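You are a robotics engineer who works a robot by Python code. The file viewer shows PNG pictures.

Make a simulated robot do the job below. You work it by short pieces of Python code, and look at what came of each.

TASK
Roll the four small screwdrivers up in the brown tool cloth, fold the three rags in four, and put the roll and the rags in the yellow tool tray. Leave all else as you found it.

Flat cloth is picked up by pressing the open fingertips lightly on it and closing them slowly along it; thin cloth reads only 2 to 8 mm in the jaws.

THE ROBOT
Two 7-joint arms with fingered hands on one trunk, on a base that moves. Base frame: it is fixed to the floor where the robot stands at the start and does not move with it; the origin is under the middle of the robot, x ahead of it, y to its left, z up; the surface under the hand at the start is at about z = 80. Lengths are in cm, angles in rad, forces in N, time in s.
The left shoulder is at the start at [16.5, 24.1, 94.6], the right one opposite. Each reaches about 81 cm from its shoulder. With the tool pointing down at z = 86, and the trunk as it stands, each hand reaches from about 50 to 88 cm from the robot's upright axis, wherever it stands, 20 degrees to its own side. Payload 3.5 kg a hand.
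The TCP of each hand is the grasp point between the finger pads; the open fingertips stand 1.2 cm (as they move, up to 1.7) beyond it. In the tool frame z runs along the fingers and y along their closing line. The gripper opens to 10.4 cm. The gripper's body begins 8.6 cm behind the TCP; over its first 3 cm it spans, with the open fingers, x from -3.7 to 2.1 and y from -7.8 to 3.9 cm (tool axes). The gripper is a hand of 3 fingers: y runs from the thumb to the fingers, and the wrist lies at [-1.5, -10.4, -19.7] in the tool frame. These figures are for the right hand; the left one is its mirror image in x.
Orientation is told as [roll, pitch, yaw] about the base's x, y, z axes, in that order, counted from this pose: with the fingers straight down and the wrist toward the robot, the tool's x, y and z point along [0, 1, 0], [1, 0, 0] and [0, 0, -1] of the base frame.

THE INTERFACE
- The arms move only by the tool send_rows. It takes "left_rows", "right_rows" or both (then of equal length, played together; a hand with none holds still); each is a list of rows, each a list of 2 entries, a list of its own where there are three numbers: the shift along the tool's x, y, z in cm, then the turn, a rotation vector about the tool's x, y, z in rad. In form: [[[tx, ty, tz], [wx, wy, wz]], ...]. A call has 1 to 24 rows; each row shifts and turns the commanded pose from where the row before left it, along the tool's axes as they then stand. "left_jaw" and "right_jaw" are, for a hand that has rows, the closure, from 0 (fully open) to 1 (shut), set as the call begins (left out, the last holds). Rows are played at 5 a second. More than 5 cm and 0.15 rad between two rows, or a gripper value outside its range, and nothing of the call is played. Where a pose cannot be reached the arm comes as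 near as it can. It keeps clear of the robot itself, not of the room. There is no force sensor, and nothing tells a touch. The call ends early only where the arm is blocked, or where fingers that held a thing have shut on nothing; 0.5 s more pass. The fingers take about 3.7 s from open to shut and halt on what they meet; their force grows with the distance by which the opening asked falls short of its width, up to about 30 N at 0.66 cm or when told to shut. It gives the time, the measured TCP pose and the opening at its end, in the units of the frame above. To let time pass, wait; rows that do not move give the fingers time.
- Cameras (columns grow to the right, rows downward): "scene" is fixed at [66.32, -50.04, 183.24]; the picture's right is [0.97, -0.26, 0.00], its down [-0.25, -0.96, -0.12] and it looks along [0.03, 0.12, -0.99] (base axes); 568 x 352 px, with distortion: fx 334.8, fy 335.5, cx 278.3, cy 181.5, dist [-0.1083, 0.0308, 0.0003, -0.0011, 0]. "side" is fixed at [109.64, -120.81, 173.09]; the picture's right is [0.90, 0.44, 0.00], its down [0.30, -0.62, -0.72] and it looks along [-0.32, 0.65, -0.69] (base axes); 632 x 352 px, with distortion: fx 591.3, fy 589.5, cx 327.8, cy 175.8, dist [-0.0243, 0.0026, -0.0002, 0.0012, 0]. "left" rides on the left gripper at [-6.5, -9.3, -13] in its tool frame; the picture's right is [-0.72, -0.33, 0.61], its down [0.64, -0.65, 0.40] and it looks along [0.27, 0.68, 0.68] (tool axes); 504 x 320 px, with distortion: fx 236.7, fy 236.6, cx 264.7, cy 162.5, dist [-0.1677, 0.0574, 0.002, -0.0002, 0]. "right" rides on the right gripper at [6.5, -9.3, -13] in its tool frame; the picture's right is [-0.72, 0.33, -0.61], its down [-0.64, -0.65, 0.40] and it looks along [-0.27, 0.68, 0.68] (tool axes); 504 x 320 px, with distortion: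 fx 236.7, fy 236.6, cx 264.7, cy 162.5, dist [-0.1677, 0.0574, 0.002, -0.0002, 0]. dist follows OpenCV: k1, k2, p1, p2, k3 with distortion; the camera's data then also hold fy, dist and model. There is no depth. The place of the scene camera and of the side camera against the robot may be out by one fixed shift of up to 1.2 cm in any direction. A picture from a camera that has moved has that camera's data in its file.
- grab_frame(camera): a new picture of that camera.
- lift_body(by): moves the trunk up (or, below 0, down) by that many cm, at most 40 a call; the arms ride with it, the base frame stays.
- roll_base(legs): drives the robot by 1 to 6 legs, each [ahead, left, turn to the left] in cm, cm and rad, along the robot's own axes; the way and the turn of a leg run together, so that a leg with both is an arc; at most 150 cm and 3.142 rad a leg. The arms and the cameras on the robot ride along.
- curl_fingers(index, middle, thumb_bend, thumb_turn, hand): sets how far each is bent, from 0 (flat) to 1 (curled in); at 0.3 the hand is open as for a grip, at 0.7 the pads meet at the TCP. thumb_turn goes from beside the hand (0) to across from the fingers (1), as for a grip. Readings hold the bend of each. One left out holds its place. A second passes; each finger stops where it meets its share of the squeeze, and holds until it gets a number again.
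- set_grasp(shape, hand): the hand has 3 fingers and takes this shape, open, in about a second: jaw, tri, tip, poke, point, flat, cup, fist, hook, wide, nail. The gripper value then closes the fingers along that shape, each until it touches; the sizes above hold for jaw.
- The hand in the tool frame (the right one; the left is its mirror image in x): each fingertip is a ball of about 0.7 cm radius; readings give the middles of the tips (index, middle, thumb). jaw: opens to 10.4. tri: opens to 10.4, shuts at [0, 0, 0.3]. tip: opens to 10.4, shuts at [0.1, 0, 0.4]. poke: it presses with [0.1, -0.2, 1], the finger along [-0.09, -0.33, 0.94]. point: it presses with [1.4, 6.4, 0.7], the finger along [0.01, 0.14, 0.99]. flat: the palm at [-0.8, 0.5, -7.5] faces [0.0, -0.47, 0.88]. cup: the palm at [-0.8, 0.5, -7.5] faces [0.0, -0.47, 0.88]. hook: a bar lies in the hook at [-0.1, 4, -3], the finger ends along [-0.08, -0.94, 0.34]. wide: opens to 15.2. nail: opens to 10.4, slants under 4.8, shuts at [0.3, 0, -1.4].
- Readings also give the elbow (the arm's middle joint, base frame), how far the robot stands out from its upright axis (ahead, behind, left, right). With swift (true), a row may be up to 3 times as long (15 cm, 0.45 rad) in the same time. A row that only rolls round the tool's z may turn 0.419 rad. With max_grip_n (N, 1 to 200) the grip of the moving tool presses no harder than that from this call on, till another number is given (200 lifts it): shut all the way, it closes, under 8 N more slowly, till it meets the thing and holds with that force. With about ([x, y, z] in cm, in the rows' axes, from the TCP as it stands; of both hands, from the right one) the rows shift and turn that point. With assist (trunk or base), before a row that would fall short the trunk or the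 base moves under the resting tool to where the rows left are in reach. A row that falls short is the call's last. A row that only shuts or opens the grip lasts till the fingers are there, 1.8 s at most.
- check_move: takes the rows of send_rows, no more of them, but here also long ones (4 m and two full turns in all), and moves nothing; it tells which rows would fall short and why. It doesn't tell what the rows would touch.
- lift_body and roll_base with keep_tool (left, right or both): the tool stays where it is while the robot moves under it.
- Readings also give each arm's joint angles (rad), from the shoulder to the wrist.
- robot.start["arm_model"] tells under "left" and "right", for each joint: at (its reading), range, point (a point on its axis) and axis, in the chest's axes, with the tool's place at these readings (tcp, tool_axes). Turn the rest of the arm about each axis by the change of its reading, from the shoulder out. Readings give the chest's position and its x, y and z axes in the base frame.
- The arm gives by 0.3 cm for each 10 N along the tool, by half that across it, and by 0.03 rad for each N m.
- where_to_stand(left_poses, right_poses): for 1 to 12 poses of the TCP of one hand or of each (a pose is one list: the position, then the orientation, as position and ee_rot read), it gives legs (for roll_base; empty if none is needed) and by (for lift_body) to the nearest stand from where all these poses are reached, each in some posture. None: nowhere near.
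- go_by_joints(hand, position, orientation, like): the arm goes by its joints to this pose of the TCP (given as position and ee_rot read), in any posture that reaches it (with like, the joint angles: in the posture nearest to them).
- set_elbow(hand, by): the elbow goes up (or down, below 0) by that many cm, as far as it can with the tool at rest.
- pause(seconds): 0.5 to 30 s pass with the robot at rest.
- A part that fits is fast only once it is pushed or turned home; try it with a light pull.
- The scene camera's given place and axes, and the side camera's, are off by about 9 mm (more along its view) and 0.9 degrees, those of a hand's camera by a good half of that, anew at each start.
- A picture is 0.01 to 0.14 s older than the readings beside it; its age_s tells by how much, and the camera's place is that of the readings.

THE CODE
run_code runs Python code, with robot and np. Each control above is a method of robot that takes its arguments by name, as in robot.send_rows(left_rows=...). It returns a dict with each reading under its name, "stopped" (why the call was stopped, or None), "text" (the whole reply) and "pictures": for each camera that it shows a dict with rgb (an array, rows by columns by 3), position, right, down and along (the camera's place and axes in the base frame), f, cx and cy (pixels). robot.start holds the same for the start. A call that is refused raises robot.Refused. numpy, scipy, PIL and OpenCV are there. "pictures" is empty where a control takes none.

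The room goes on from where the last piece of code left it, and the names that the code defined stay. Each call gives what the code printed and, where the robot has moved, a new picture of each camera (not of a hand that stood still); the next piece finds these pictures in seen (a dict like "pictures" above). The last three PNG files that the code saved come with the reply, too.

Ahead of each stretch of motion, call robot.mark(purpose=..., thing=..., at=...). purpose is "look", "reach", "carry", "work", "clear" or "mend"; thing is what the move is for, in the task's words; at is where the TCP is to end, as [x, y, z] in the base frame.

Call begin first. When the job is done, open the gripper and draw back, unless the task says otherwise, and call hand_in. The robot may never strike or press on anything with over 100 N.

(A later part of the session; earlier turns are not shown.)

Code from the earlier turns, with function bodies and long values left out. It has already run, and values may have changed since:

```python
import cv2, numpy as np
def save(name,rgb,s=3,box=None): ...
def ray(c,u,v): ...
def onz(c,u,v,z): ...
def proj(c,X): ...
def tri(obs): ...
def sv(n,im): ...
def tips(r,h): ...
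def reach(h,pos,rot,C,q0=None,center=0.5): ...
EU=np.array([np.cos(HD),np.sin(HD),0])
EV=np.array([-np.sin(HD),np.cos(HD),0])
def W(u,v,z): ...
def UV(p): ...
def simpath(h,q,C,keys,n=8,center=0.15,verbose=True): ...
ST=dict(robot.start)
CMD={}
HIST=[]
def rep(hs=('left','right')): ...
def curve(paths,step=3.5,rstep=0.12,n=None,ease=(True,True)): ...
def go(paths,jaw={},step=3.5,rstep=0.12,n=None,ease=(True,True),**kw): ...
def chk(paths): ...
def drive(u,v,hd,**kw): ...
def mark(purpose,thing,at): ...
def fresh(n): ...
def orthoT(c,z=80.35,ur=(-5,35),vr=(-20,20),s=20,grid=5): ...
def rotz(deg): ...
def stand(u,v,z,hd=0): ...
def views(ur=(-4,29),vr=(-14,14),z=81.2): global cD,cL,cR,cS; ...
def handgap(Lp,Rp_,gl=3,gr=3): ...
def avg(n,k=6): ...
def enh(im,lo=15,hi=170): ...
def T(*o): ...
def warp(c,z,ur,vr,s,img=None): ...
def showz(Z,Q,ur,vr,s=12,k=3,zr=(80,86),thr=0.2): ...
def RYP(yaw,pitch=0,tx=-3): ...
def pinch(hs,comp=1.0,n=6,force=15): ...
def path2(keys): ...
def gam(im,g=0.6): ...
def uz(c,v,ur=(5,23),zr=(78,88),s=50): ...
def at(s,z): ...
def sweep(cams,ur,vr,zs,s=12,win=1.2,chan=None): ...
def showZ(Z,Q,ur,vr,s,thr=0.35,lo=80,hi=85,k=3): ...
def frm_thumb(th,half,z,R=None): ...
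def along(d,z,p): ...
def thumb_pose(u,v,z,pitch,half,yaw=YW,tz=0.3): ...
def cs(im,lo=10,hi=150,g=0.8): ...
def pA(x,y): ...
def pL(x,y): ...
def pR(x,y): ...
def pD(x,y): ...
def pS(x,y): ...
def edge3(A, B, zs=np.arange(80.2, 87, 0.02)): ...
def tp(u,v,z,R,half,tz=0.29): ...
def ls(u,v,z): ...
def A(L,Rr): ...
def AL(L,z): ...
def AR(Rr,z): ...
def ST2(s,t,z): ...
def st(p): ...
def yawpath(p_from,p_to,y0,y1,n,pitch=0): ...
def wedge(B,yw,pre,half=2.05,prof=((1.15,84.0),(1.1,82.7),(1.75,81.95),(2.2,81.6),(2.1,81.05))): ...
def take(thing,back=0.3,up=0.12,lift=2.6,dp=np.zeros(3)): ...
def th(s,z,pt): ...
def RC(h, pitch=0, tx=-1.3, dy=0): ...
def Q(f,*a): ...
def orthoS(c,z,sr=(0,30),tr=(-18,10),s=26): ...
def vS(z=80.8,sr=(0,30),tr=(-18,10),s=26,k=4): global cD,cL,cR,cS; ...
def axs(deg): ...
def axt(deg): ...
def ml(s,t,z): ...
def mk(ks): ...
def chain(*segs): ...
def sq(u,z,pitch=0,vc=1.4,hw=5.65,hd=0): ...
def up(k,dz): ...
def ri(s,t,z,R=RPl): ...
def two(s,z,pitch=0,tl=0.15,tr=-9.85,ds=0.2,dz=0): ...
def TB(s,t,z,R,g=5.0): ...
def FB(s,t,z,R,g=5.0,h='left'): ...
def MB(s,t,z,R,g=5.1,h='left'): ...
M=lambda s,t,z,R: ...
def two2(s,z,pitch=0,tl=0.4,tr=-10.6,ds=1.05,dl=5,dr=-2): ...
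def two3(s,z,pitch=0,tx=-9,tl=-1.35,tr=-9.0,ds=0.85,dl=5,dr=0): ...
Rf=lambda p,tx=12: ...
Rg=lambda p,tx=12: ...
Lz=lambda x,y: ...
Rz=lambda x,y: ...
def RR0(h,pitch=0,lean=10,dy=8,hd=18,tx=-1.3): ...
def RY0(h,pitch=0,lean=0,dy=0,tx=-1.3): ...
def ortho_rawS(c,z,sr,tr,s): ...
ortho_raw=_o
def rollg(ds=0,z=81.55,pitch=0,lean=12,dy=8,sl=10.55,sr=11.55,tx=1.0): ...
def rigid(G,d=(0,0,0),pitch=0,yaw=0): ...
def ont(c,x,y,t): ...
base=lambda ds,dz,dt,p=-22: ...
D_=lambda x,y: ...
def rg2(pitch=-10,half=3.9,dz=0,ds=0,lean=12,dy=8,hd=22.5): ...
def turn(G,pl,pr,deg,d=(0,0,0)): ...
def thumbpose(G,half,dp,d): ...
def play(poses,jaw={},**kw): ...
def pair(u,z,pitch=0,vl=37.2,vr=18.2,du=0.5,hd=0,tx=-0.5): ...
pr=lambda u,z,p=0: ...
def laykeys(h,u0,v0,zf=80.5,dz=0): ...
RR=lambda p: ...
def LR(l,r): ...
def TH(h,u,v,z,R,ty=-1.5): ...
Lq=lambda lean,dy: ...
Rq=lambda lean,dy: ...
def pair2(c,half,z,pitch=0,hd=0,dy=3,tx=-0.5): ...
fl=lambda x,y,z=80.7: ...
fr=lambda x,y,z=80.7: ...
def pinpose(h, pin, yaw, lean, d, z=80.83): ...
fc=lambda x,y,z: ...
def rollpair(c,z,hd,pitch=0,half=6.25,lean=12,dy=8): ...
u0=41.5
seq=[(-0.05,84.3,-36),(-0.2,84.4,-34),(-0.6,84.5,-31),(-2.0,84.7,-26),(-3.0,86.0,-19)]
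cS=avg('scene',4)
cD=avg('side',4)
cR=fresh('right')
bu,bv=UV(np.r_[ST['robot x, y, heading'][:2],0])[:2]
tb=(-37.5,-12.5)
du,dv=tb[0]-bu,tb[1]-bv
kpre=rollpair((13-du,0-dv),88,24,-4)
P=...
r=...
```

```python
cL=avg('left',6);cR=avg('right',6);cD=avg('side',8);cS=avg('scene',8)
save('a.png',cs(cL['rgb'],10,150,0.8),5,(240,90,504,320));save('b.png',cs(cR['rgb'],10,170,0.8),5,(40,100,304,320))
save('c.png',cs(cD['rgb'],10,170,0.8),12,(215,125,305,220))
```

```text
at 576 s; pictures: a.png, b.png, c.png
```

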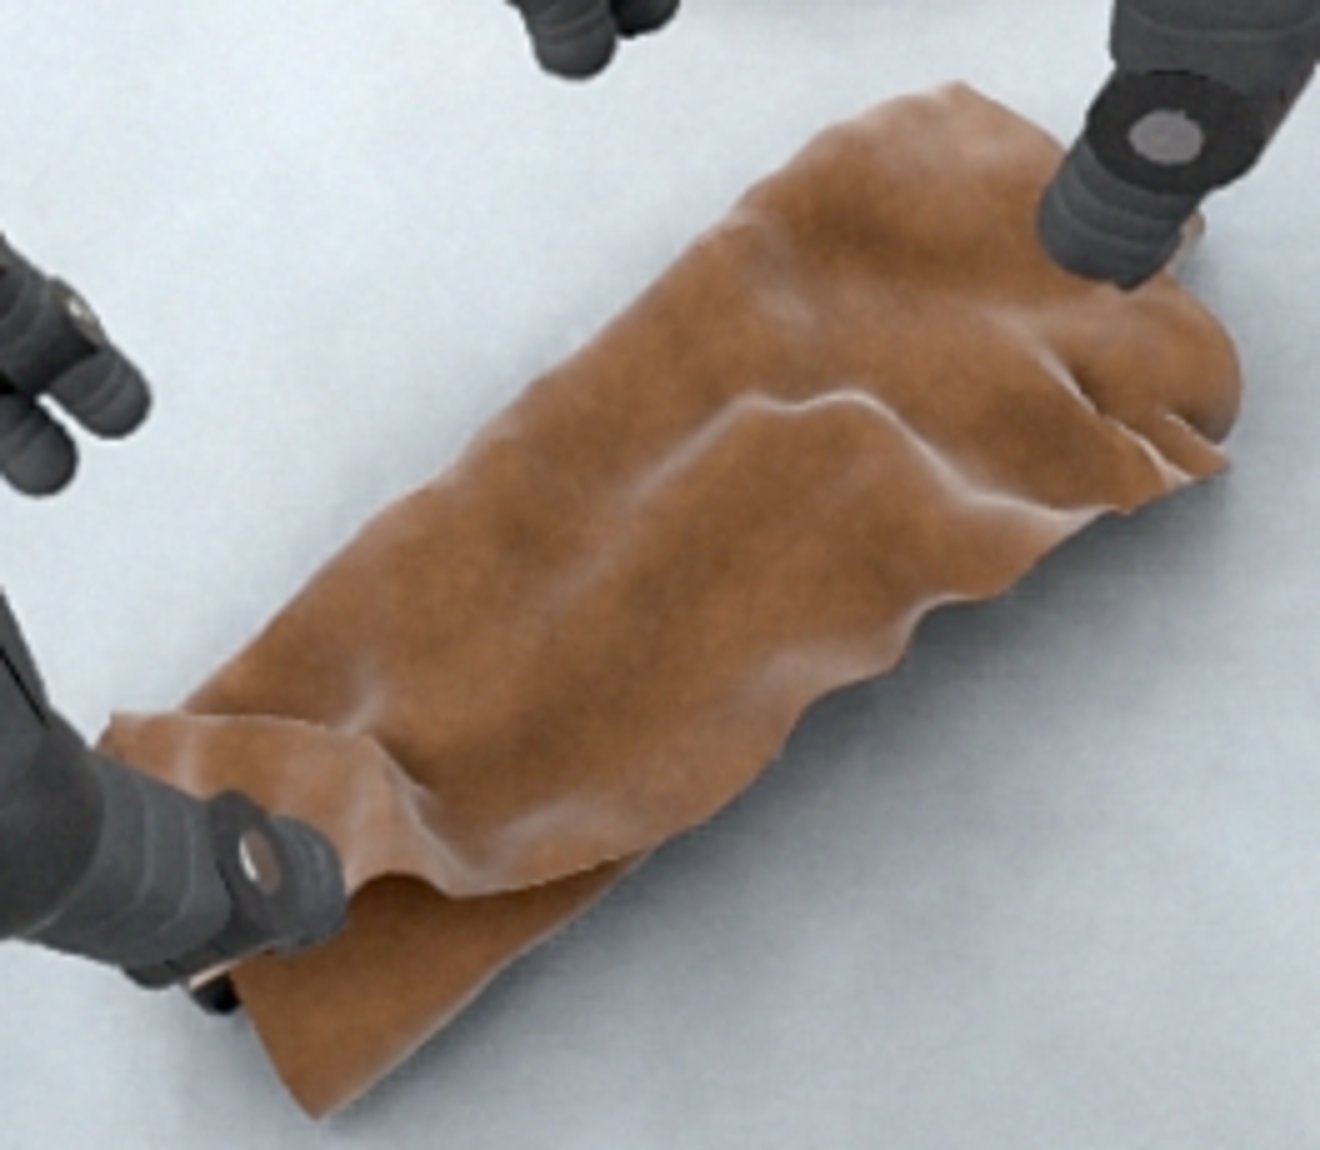

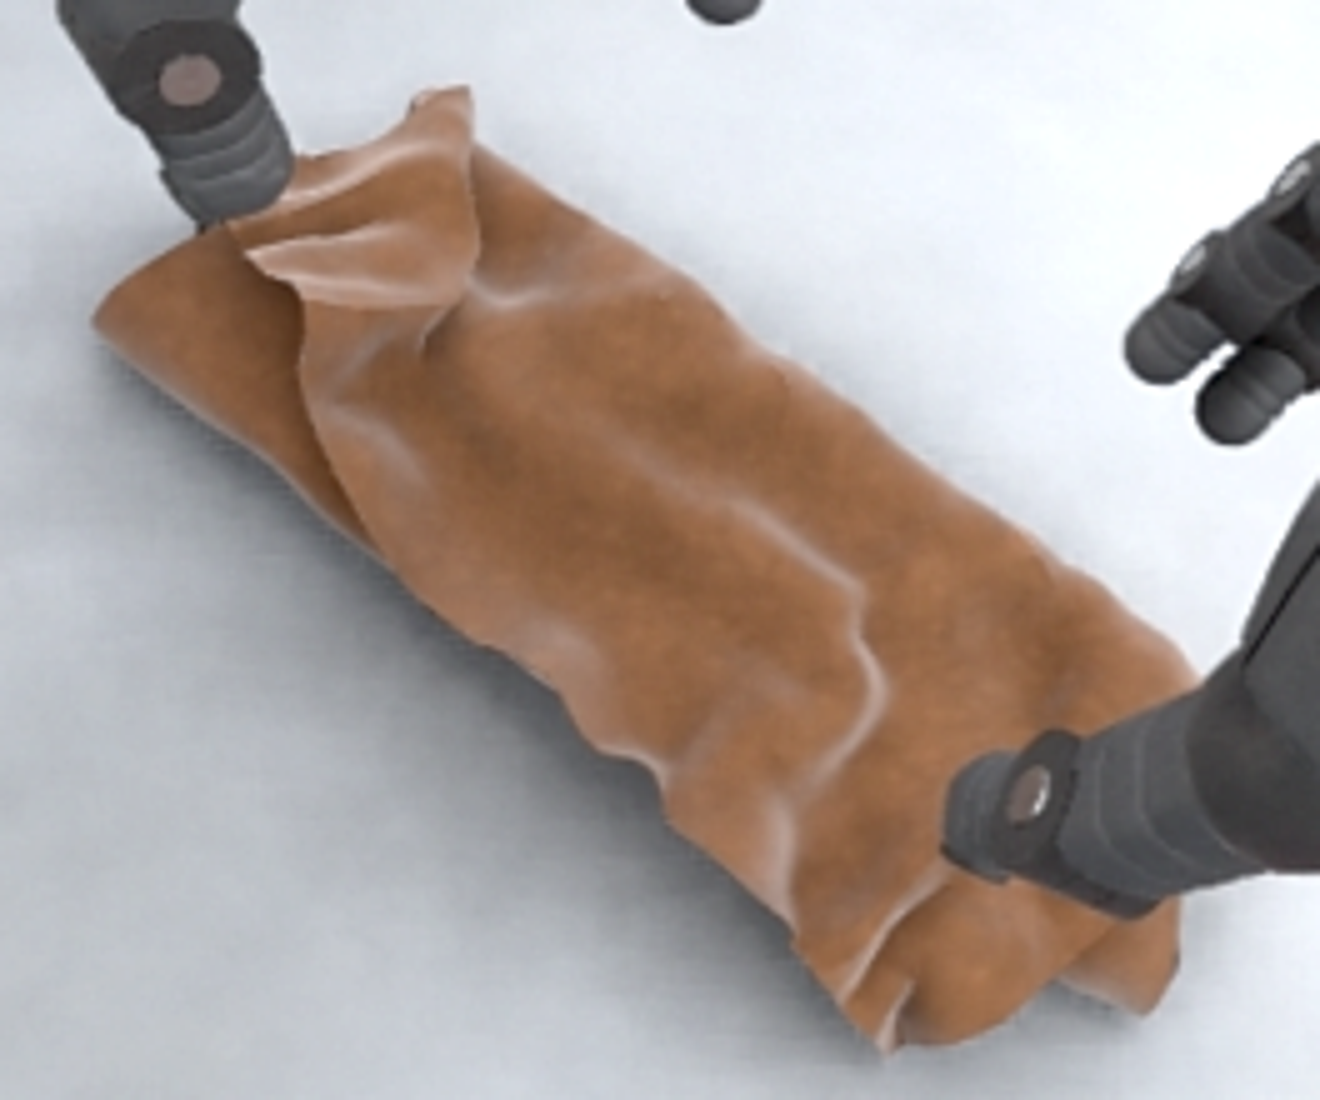

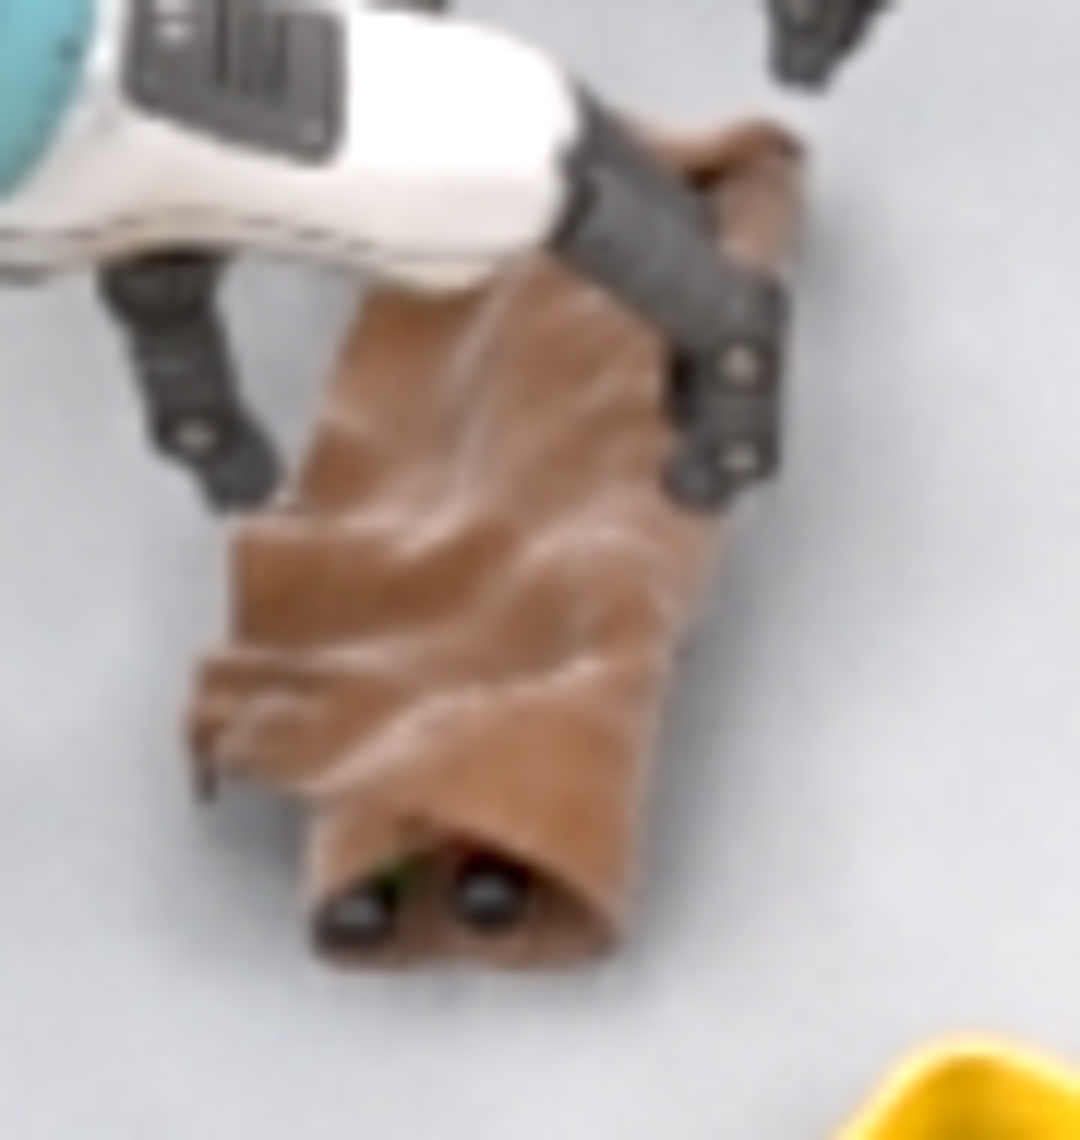

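```python
pl=lambda p:(240+(p[0]-2)/5,90+(p[1]-2)/5);pr=lambda p:(40+(p[0]-2)/5,100+(p[1]-2)/5)
RH=24.;rs_=rotz(RH)@EU;rt_=rotz(RH)@EV;RO=W(13,0,0)
def RF(X): return np.array([(X-RO)@rs_,(X-RO)@rt_,X[2]]).round(2)
def RW(s,t,z): return RO+s*rs_+t*rt_+np.array([0,0,z])
def curve3(Lpts,Rpoly):
    Rp_=np.array([pr(p) for p in Rpoly]);tt=np.linspace(0,len(Rp_)-1,400);Rd=np.c_[np.interp(tt,range(len(Rp_)),Rp_[:,0]),np.interp(tt,range(len(Rp_)),Rp_[:,1])]
    for p in Lpts:
        o,d=ray(cL,*pl(p));ts=np.linspace(12,32,800);X=o+ts[:,None]*d;uv=proj(cR,X);D=np.linalg.norm(uv[:,None]-Rd[None],axis=2).min(1);i=D.argmin();print(p,RF(X[i]),D[i].round(1))
print('tail')
curve3([(1228,465),(1120,513),(1050,545),(995,595),(930,605),(890,670),(810,710),(760,780),(650,850),(560,878),(460,893),(400,872)],[(888,1050),(795,945),(790,915),(668,815),(655,770),(598,748),(555,690),(485,645),(400,580),(340,490),(305,400),(300,290),(250,255)])
for nm,l,r_ in (('core rear L',(318,1118),(93,322)),('front L',(112,715),(470,88)),('ridge',(865,400),(875,690)),('ridge2',(755,400),(855,590)),('cr',(370,738),(465,295))):
    X,e=tri([(cL,)+pl(l),(cR,)+pr(r_)]);print(nm,RF(X),e)
print('front sil (z81.8)',[RF(onz(cL,*pl(p),81.8)).tolist() for p in ((190,705),(380,515),(540,380),(740,205),(830,125),(958,82))])
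print('front sil R',[RF(onz(cR,*pr(p),81.8)).tolist() for p in ((480,145),(690,275),(860,410),(1040,545),(1190,670))])
print('core rear z81',[RF(onz(cL,*pl(p),81)).tolist() for p in ((318,1118),(490,975),(640,865))],RF(onz(cR,*pr((1145,1015)),81)))
pd_=lambda p:(215+(p[0]-5.5)/12,125+(p[1]-5.5)/12)
print('butts',[RF(onz(cD,*pd_(p),81.3)).tolist() for p in ((358,912),(488,893),(615,940),(312,940))])
```

```text
tail
(1228, 465) [-5.21 -8.34 80.62] 2.8
(1120, 513) [-4.04 -7.79 78.39] 0.0
(1050, 545) [-3.85 -6.24 78.93] 0.0
(995, 595) [-1.9  -7.35 72.84] 0.0
(930, 605) [-4.95 -2.24 83.62] 0.0
(890, 670) [-6.98  0.4  88.7 ] 0.1
(810, 710) [-3.03 -1.27 77.97] 0.0
(760, 780) [-5.84  1.5  85.18] 2.2
(650, 850) [-4.19  2.85 80.83] 1.1
(560, 878) [-4.14  4.26 82.09] 0.0
(460, 893) [-3.74  5.58 82.95] 0.2
(400, 872) [-3.43  6.04 84.11] 0.2
core rear L [-4.66  9.54 81.43] [0.08, 0.08]
front L [ 2.77  9.09 83.37] [0.11, 0.11]
ridge [-1.48 -4.5  83.2 ] [0.15, 0.15]
ridge2 [-0.4  -3.19 83.56] [0.13, 0.13]
cr [-0.76  5.35 83.29] [0.12, 0.12]
front sil (z81.8) [[2.9, 8.01, 81.8], [3.8, 2.75, 81.8], [4.0, -1.51, 81.8], [4.29, -7.23, 81.8], [4.42, -10.01, 81.8], [3.15, -12.36, 81.8]]
front sil R [[3.21, 8.84, 81.8], [4.2, 3.74, 81.8], [4.33, -0.86, 81.8], [4.55, -5.58, 81.8], [4.42, -9.73, 81.8]]
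core rear z81 [[-4.61, 9.66, 81.0], [-4.32, 6.08, 81.0], [-4.34, 3.13, 81.0]] [ -1.98 -12.13  81.  ]
butts [[-1.09, -11.91, 81.3], [1.18, -11.12, 81.3], [3.75, -12.0, 81.3], [-1.76, -12.72, 81.3]]
at 576 s; pictures: none, as the robot has not moved
```

```python
import os,glob
print(len(HIST),[round(s['time']) for s,p in HIST][-40:])
print(sorted(glob.glob('*.png'),key=os.path.getmtime))
import types
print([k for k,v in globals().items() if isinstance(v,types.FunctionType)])
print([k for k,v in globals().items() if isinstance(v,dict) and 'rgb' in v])
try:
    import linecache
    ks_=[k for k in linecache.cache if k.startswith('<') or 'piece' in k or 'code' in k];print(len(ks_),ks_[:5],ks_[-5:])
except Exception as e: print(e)
```

```text
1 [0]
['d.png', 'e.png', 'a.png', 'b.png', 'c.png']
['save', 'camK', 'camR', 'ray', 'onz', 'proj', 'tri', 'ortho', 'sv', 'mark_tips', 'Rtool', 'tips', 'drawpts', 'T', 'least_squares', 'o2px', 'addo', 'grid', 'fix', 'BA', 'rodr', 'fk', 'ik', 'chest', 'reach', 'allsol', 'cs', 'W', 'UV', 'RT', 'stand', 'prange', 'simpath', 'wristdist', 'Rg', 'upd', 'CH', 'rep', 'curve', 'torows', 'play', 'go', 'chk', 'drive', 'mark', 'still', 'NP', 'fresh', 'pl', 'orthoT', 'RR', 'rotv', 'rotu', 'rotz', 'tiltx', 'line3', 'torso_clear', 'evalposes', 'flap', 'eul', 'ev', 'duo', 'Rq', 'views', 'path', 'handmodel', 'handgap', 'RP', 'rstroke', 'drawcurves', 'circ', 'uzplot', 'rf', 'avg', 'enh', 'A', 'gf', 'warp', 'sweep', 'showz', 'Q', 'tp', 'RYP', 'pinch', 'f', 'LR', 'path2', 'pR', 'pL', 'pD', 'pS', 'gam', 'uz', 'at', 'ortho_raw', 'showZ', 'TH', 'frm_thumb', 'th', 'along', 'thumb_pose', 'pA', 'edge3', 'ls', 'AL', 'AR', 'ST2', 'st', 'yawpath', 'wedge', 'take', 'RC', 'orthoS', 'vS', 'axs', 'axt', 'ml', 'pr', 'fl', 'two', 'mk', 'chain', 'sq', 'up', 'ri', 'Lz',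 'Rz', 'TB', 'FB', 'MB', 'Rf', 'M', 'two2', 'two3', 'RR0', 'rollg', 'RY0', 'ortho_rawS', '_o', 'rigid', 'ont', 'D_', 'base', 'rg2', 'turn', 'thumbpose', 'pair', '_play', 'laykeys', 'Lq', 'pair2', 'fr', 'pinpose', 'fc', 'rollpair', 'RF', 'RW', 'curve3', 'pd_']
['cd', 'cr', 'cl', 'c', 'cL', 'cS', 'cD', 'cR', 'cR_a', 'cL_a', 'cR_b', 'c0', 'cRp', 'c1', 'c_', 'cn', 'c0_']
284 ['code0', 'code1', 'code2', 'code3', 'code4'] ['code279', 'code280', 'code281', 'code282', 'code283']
at 576 s; pictures: none, as the robot has not moved
```

```python
def ortho_rawR(c,z,sr,tr,s):
    Wd=int((tr[1]-tr[0])*s);H=int((sr[1]-sr[0])*s)
    Tt,Ss=np.meshgrid(tr[1]-(np.arange(Wd)+.5)/s,sr[1]-(np.arange(H)+.5)/s)
    X=RW(0,0,z)+Ss[...,None]*rs_+Tt[...,None]*rt_;uv=proj(c,X).astype(np.float32)
    return cv2.remap(c['rgb'].astype(np.float32),uv[...,0],uv[...,1],cv2.INTER_CUBIC)
def hmap(cams,sr=(-8,7),tr=(-14,12),name='a.png',zs=np.arange(80,85.5,0.1),win=1.6,s=14):
    global ortho_raw
    o_=ortho_raw;ortho_raw=ortho_rawR
    try: Z,Qq=sweep(cams,sr,tr,zs,s=s,win=win)
    finally: ortho_raw=o_
    sv(name,showZ(Z,Qq,sr,tr,s,k=4));return Z,Qq
def orthoR(c,z,sr=(-8,7),tr=(-14,12),s=40,lohi=(10,170)):
    im=cs(np.clip(ortho_rawR(c,z,sr,tr,s),0,255).astype(np.uint8),lohi[0],lohi[1],0.8).copy();ov=im.copy()
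    for a_ in range(sr[0]+sr[0]%2,sr[1],2):
        y=int((sr[1]-a_)*s);cv2.line(ov,(0,y),(im.shape[1],y),(0,255,255),1);cv2.putText(im,str(a_),(2,y+4),0,.5,(255,0,255),1);cv2.putText(ov,str(a_),(2,y+4),0,.5,(255,0,255),1)
    for a_ in range(tr[0]+tr[0]%2,tr[1],2):
        x=int((tr[1]-a_)*s);cv2.line(ov,(x,0),(x,im.shape[0]),(0,255,255),1);cv2.putText(im,str(a_),(x-8,12),0,.5,(255,0,255),1);cv2.putText(ov,str(a_),(x-8,12),0,.5,(255,0,255),1)
    return cv2.addWeighted(ov,.25,im,.75,0)
cL=avg('left',14);cR=avg('right',14)
Z,Qq=hmap([cL,cR])
sv('b.png',np.vstack([orthoR(cL,82.5),orthoR(cR,82.5)]))
```

```text
at 576 s; pictures: a.png, b.png
```

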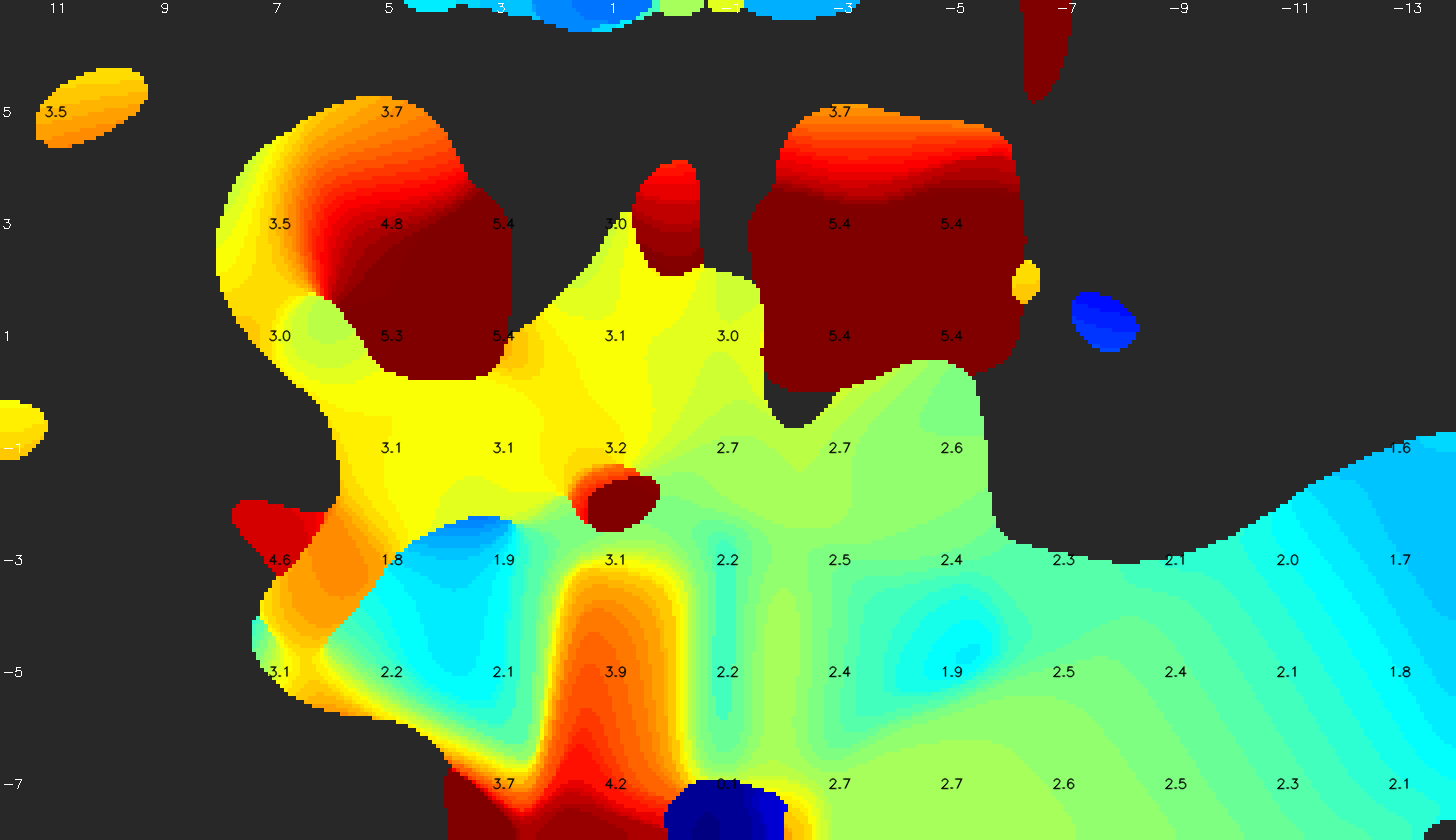

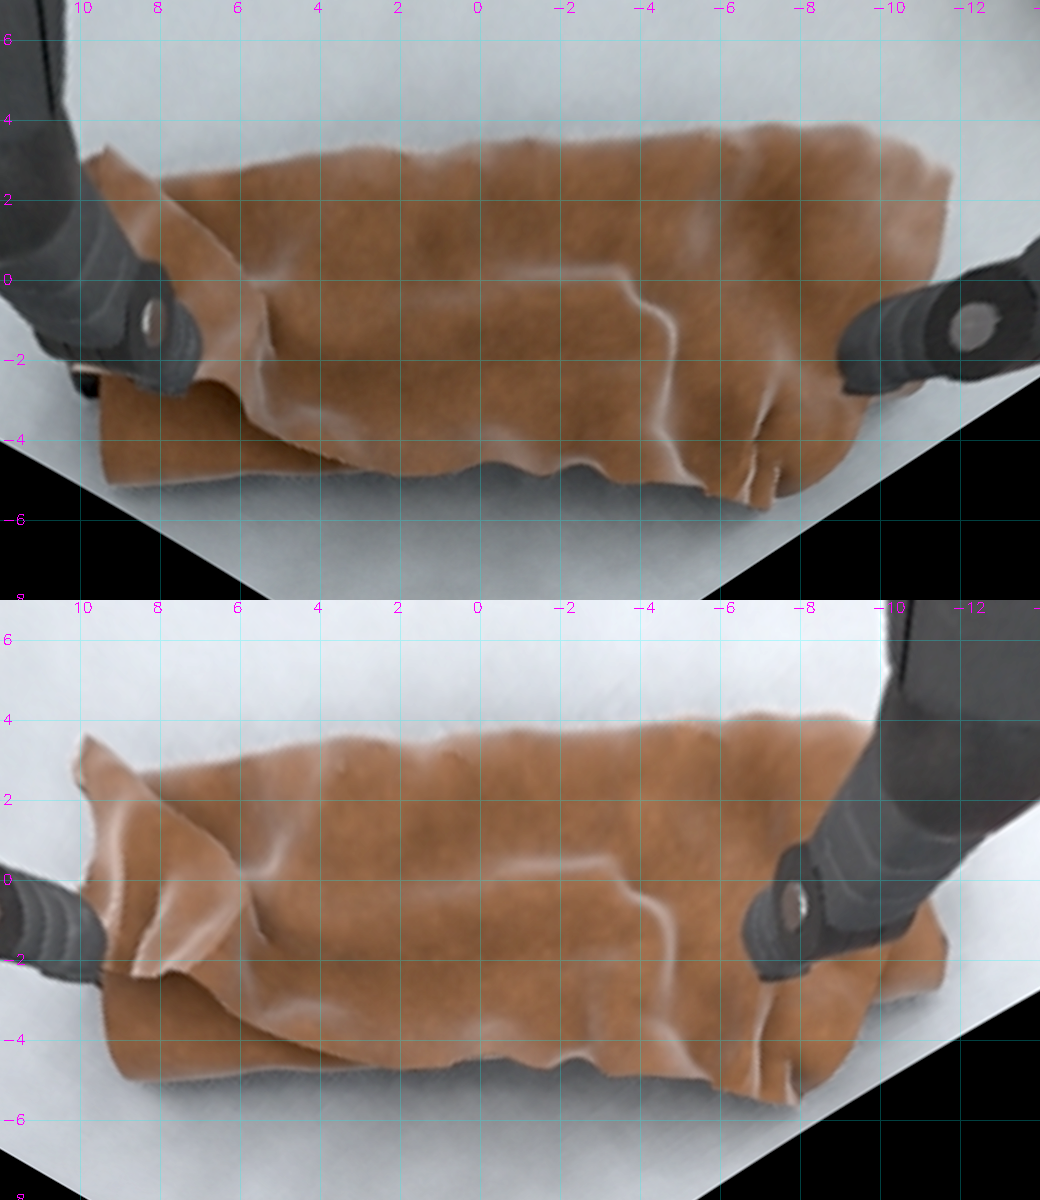

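```python
def TB2(h,s,t,z,pitch,d,lean=12,dy=8,hd=None):
    # pose with the thumb ball at (s,t,z); d = half distance thumb ball
    R=RR0(h,pitch,lean,dy,RH if hd is None else hd,0);return (RW(s,t,z)-R@np.array([0,-d,0.3]),R)
def showk(k,d,df=None):
    for h in k:
        sg=1 if h=='right' else -1;df_=d if df is None else df
        print('  ',h,[RF(k[h][0]+k[h][1]@np.array(t)).tolist() for t in ([0.6*sg,df_,.37],[-1.1*sg,df_,.37],[0,-d,.3],[6.5*sg,-9.3,-13],[-1.5*sg,-10.4,-19.7])])
kI={'left':TB2('left',-1.8,7.3,83.2,-40,2.5),'right':TB2('right',-3.7,-5.5,80.95,-40,2.5)}
kB={'left':TB2('left',-6,7.5,83.8,-40,2.5),'right':TB2('right',-7.5,-5.7,81.3,-40,2.5)}
kP={'left':TB2('left',-11.5,7.3,84,-40,1),'right':TB2('right',-11.5,-6,84,-40,1)}
showk(kI,2.5);print(handgap(kI['left'],kI['right'],2.5,2.5),handgap(kP['left'],kP['right'],1,1))
for b_ in ((-37.5,-12.5,0),(-44,-25,24),(-46,-20,14),(-48,-16,8)):
    C=stand(b_[0],b_[1],117,b_[2]);print(b_)
    for h in ('left','right'):
        q,res=simpath(h,np.array([1.2,0.5,-1.3,1.7,0.5,-1.2,1.1]),C,[('0',)+CMD[h],('b',)+kB[h],('i',)+kI[h],('p',)+kP[h]],verbose=False)
        print('   ',h,np.round(res,2).tolist(),q,UV(reach(h,*kP[h],C,q)[3][3]).round(0))
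```

```text
left [[1.8, 6.02, 86.48], [2.21, 7.67, 86.37], [-1.8, 7.3, 83.2], [-16.75, 4.69, 89.13], [-19.86, 13.99, 92.88]]
   right [[-0.1, -4.22, 84.23], [0.31, -5.87, 84.12], [-3.7, -5.5, 80.95], [-18.65, -2.89, 86.88], [-21.76, -12.19, 90.63]]
(2.9, 13, 13) (3.3, 13, 13)
(-37.5, -12.5, 0)
    left [[0.0, 0.22], [0.0, 0.13], [0.0, 0.22], [0.0, 0.17]] [-0.23  0.41 -0.79  2.34 -1.23 -1.11  1.29] [-39.  22.  90.]
    right [[0.0, 0.68], [0.0, 0.61], [0.0, 0.64], [0.0, 0.4]] [ 0.41  0.53 -1.08  2.11 -0.47 -0.62  1.03] [-22. -49.  90.]
(-44, -25, 24)
    left [[0.0, 0.83], [0.0, 0.67], [0.0, 0.7], [0.0, 0.48]] [ 0.41  0.52 -0.94  2.03 -0.63 -0.86  1.24] [-45.  15.  90.]
    right [[0.0, 0.83], [0.0, 0.7], [0.0, 0.73], [0.0, 0.49]] [ 0.41  0.5  -0.95  2.03 -0.63 -0.86  1.23] [-15. -52.  90.]
(-46, -20, 14)
    left [[0.0, 0.81], [0.0, 0.58], [0.0, 0.6], [0.0, 0.42]] [ 0.3   0.5  -0.88  2.09 -0.75 -1.    1.26] [-42.  18.  89.]
    right [[0.0, 0.72], [0.0, 0.76], [0.0, 0.73], [0.0, 0.57]] [ 0.51  0.49 -0.99  1.94 -0.5  -0.7   1.16] [-19. -51.  91.]
(-48, -16, 8)
    left [[0.0, 0.79], [0.0, 0.57], [0.0, 0.6], [0.0, 0.43]] [ 0.27  0.43 -0.85  2.08 -0.82 -1.07  1.25] [-41.  19.  88.]
    right [[0.0, 0.63], [0.0, 0.68], [0.0, 0.68], [0.0, 0.65]] [ 0.57  0.49 -0.98  1.86 -0.36 -0.56  1.07] [-23. -49.  92.]
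at 576 s; pictures: none, as the robot has not moved
```

```python
mark('reach','the roll, its loose end',kB['right'][0])
r=drive(-46,-20,14,keep_tool='both');rep()
kB={'left':TB2('left',-5.6,7.4,84.0,-40,2.5),'right':TB2('right',-7.2,-5.6,81.4,-40,2.5)}
kM={'left':TB2('left',-6.0,7.0,85.8,-22,3.2),'right':TB2('right',-7.0,-5.9,84.6,-22,3.2)}
P=curve(mk([kM,kB]),step=1.8,rstep=0.09)
print(len(P['left']),[handgap(a_,b_,3,3)[0] for a_,b_ in zip(P['left'],P['right'])])
r=chk(P)
if 'every row' in r['text']:
    r=play(P,{'left':0.65,'right':0.65});rep()
    for h in ('left','right'): print([RF(t).tolist() for t in tips(ST,h)])
    cL=avg('left',4);cR=avg('right',4);cD=avg('side',4);cS=avg('scene',4)
    save('a.png',cs(cL['rgb'],5,130,0.8),4,(200,40,504,320));save('b.png',cs(cR['rgb'],5,150,0.8),4,(0,40,304,320));save('c.png',cs(cD['rgb'],10,170,0.8),10,(190,115,305,220))
```

```text
t 579.5 stopped: None base [-11.21, -50.43, 0.153] chest [-5.68, -49.99, 117.11]
  left uvz [10.34  6.37 87.95] err [0. 0. 0.] rot err 0.000 w 7.19 elbow [13.5, -8.2, 104.0] q [ 1.19  0.58 -1.2   1.7   0.52 -1.16  1.22]
     tips [[14.41, 6.98, 88.15], [14.14, 8.55, 87.87], [6.36, 5.13, 87.09]] tool [[-0.53, 4.06, 0.41], [1.08, 4.22, 0.41], [0.03, -4.25, 0.34]] bend [0.43, 0.43, 0.42, 0.99]
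  right uvz [15.57 -5.05 88.06] err [0. 0. 0.] rot err 0.000 w 6.87 elbow [27.3, -75.8, 103.8] q [ 1.24  0.31 -1.16  1.36  0.73 -0.97  0.74]
     tips [[18.7, -2.29, 88.31], [19.67, -3.64, 87.99], [12.02, -7.3, 87.21]] tool [[0.58, 4.12, 0.36], [-1.11, 4.17, 0.36], [-0.05, -4.28, 0.34]] bend [0.44, 0.43, 0.44, 0.99]
9 [2.6, 2.5, 2.4, 2.4, 2.6, 2.8, 3.0, 3.1, 3.2]
every row is in reach
left fingertips at the last pose, as now bent (base frame): [[46.6, -31.3, 88.3], [46.5, -29.6, 88.3], [40.2, -31.7, 82.8]]
right fingertips at the last pose, as now bent (base frame): [[48.3, -41.3, 85.7], [49.3, -42.7, 85.6], [43.0, -45.0, 80.2]]
t 581.7 stopped: None base [-11.21, -50.44, 0.153] chest [-5.67, -50.01, 117.1]
  left uvz [ 6.48  4.87 85.88] err [-0.03 -0.03  0.01] rot err 0.004 w 3.62 elbow [7.2, -7.7, 97.5] q [ 0.87  0.64 -1.35  1.92 -0.55 -1.14  1.62]
     tips [[8.65, 4.77, 87.27], [8.34, 6.41, 87.2], [4.74, 4.4, 83.96]] tool [[-0.57, 2.49, 0.38], [1.1, 2.5, 0.34], [-0.02, -2.62, 0.27]] bend [0.56, 0.56, 0.56, 1.0]
  right uvz [10.1  -7.1  83.23] err [-0.01  0.01 -0.04] rot err 0.004 w 3.68 elbow [16.3, -81.3, 92.4] q [ 0.65  0.43 -1.04  1.71 -0.52 -0.61  1.27]
     tips [[11.54, -5.31, 84.59], [12.58, -6.67, 84.59], [8.68, -8.07, 81.33]] tool [[0.62, 2.56, 0.48], [-1.09, 2.62, 0.38], [-0.02, -2.54, 0.3]] bend [0.56, 0.56, 0.56, 1.0]
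[[-2.03, 6.13, 87.27], [-1.65, 7.75, 87.2], [-5.76, 7.38, 83.96]]
[[-3.5, -4.25, 84.59], [-3.1, -5.92, 84.59], [-7.23, -5.62, 81.33]]
at 582 s; pictures: scene, right, left, side, a.png, b.png, c.png
```

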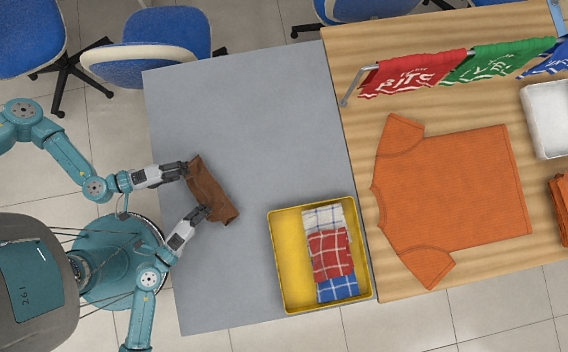

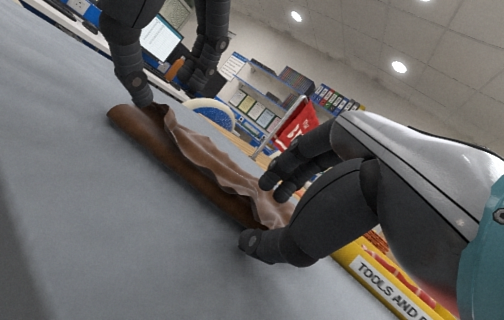

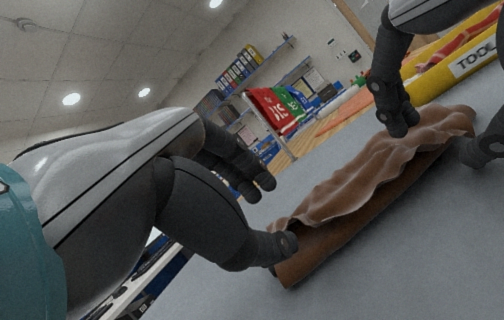

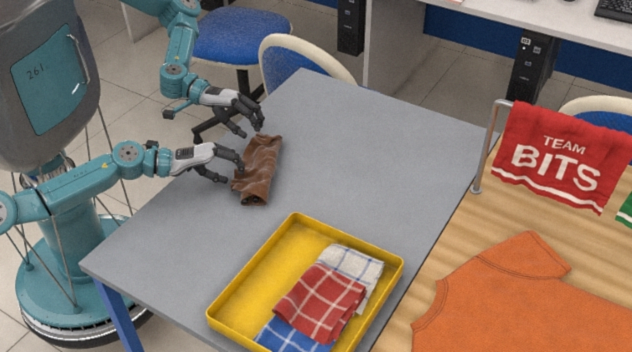

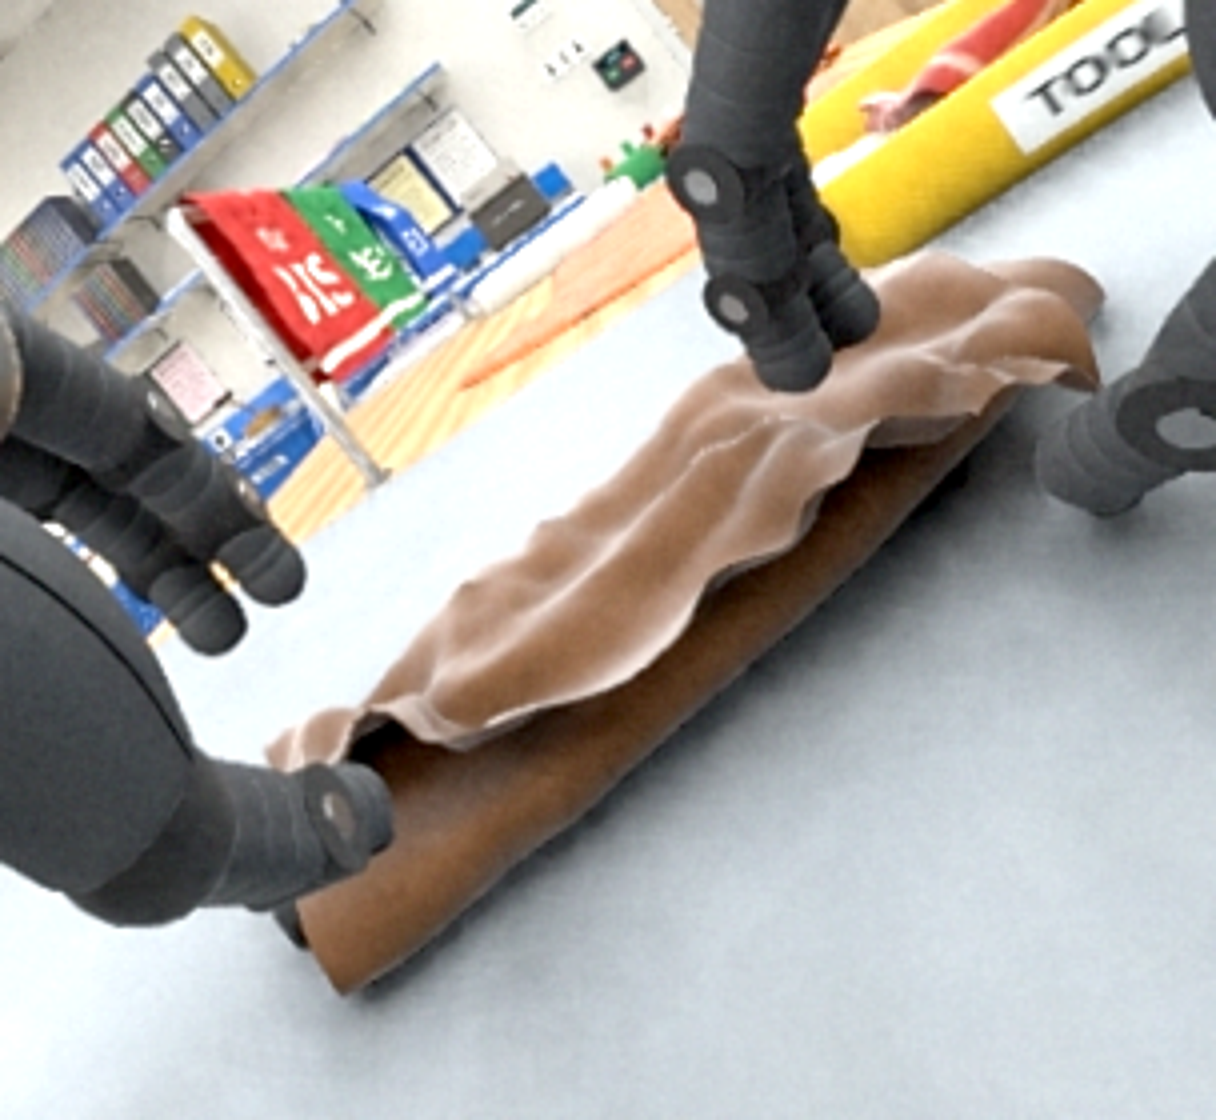

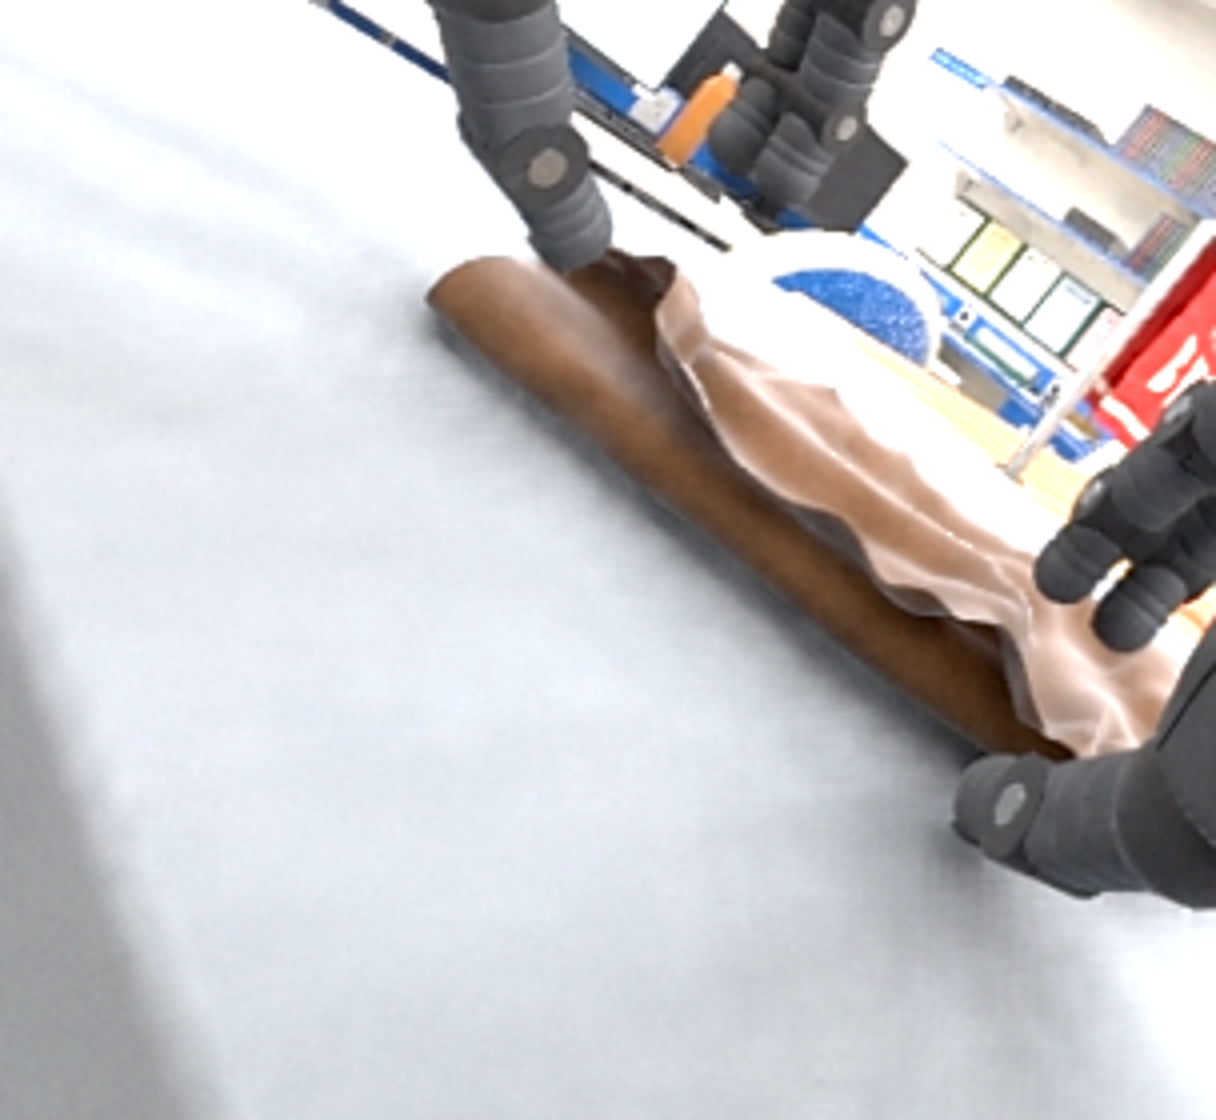

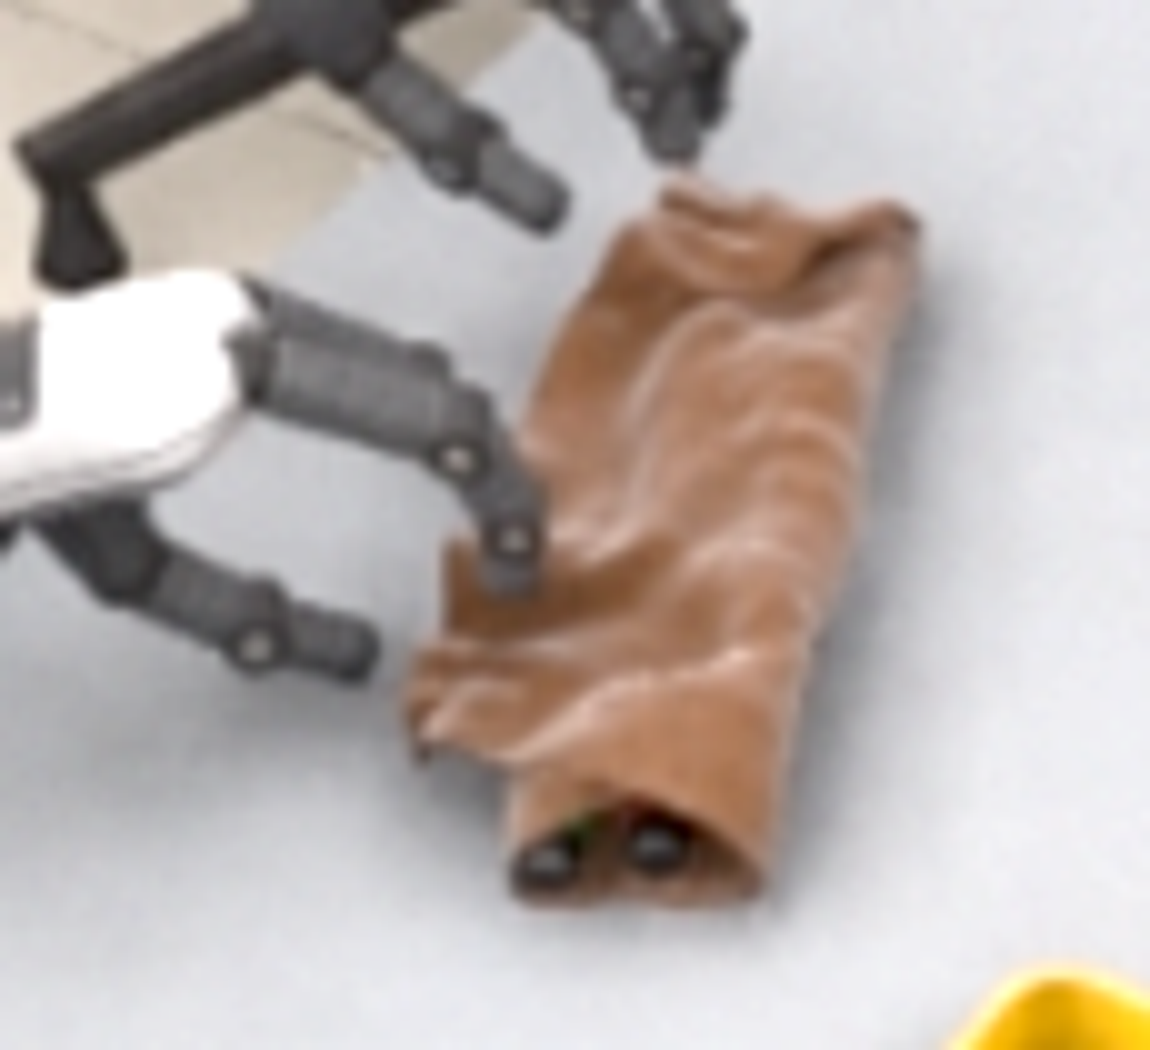

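```python
views(ur=(0,29),vr=(-17,14),z=82)
rep()
sv('c.png',np.hstack([orthoR(cL,82.5,(-10,7)),orthoR(cR,82.5,(-10,7))]))
print(kI.keys()); showk(kI,2.5); showk(kP,0.75)
```

```text
t 581.7 stopped: None base [-11.21, -50.44, 0.153] chest [-5.67, -50.01, 117.1]
  left uvz [ 6.48  4.87 85.88] err [-0.03 -0.03  0.01] rot err 0.004 w 3.62 elbow [7.2, -7.7, 97.5] q [ 0.87  0.64 -1.35  1.92 -0.55 -1.14  1.62]
     tips [[8.65, 4.77, 87.27], [8.34, 6.41, 87.2], [4.74, 4.4, 83.96]] tool [[-0.57, 2.49, 0.38], [1.1, 2.5, 0.34], [-0.02, -2.62, 0.27]] bend [0.56, 0.56, 0.56, 1.0]
  right uvz [10.1  -7.1  83.23] err [-0.01  0.01 -0.04] rot err 0.004 w 3.68 elbow [16.3, -81.3, 92.4] q [ 0.65  0.43 -1.04  1.71 -0.52 -0.61  1.27]
     tips [[11.54, -5.31, 84.59], [12.58, -6.67, 84.59], [8.68, -8.07, 81.33]] tool [[0.62, 2.56, 0.48], [-1.09, 2.62, 0.38], [-0.02, -2.54, 0.3]] bend [0.56, 0.56, 0.56, 1.0]
dict_keys(['left', 'right'])
   left [[1.8, 6.02, 86.48], [2.21, 7.67, 86.37], [-1.8, 7.3, 83.2], [-16.75, 4.69, 89.13], [-19.86, 13.99, 92.88]]
   right [[-0.1, -4.22, 84.23], [0.31, -5.87, 84.12], [-3.7, -5.5, 80.95], [-18.65, -2.89, 86.88], [-21.76, -12.19, 90.63]]
   left [[-10.3, 6.47, 85.14], [-9.9, 8.11, 85.03], [-11.32, 7.27, 84.16], [-27.56, 4.9, 88.94], [-30.67, 14.19, 92.69]]
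   right [[-10.3, -5.17, 85.14], [-9.9, -6.81, 85.03], [-11.32, -5.97, 84.16], [-27.56, -3.6, 88.94], [-30.67, -12.89, 92.69]]
at 582 s; pictures: a.png, b.png
```

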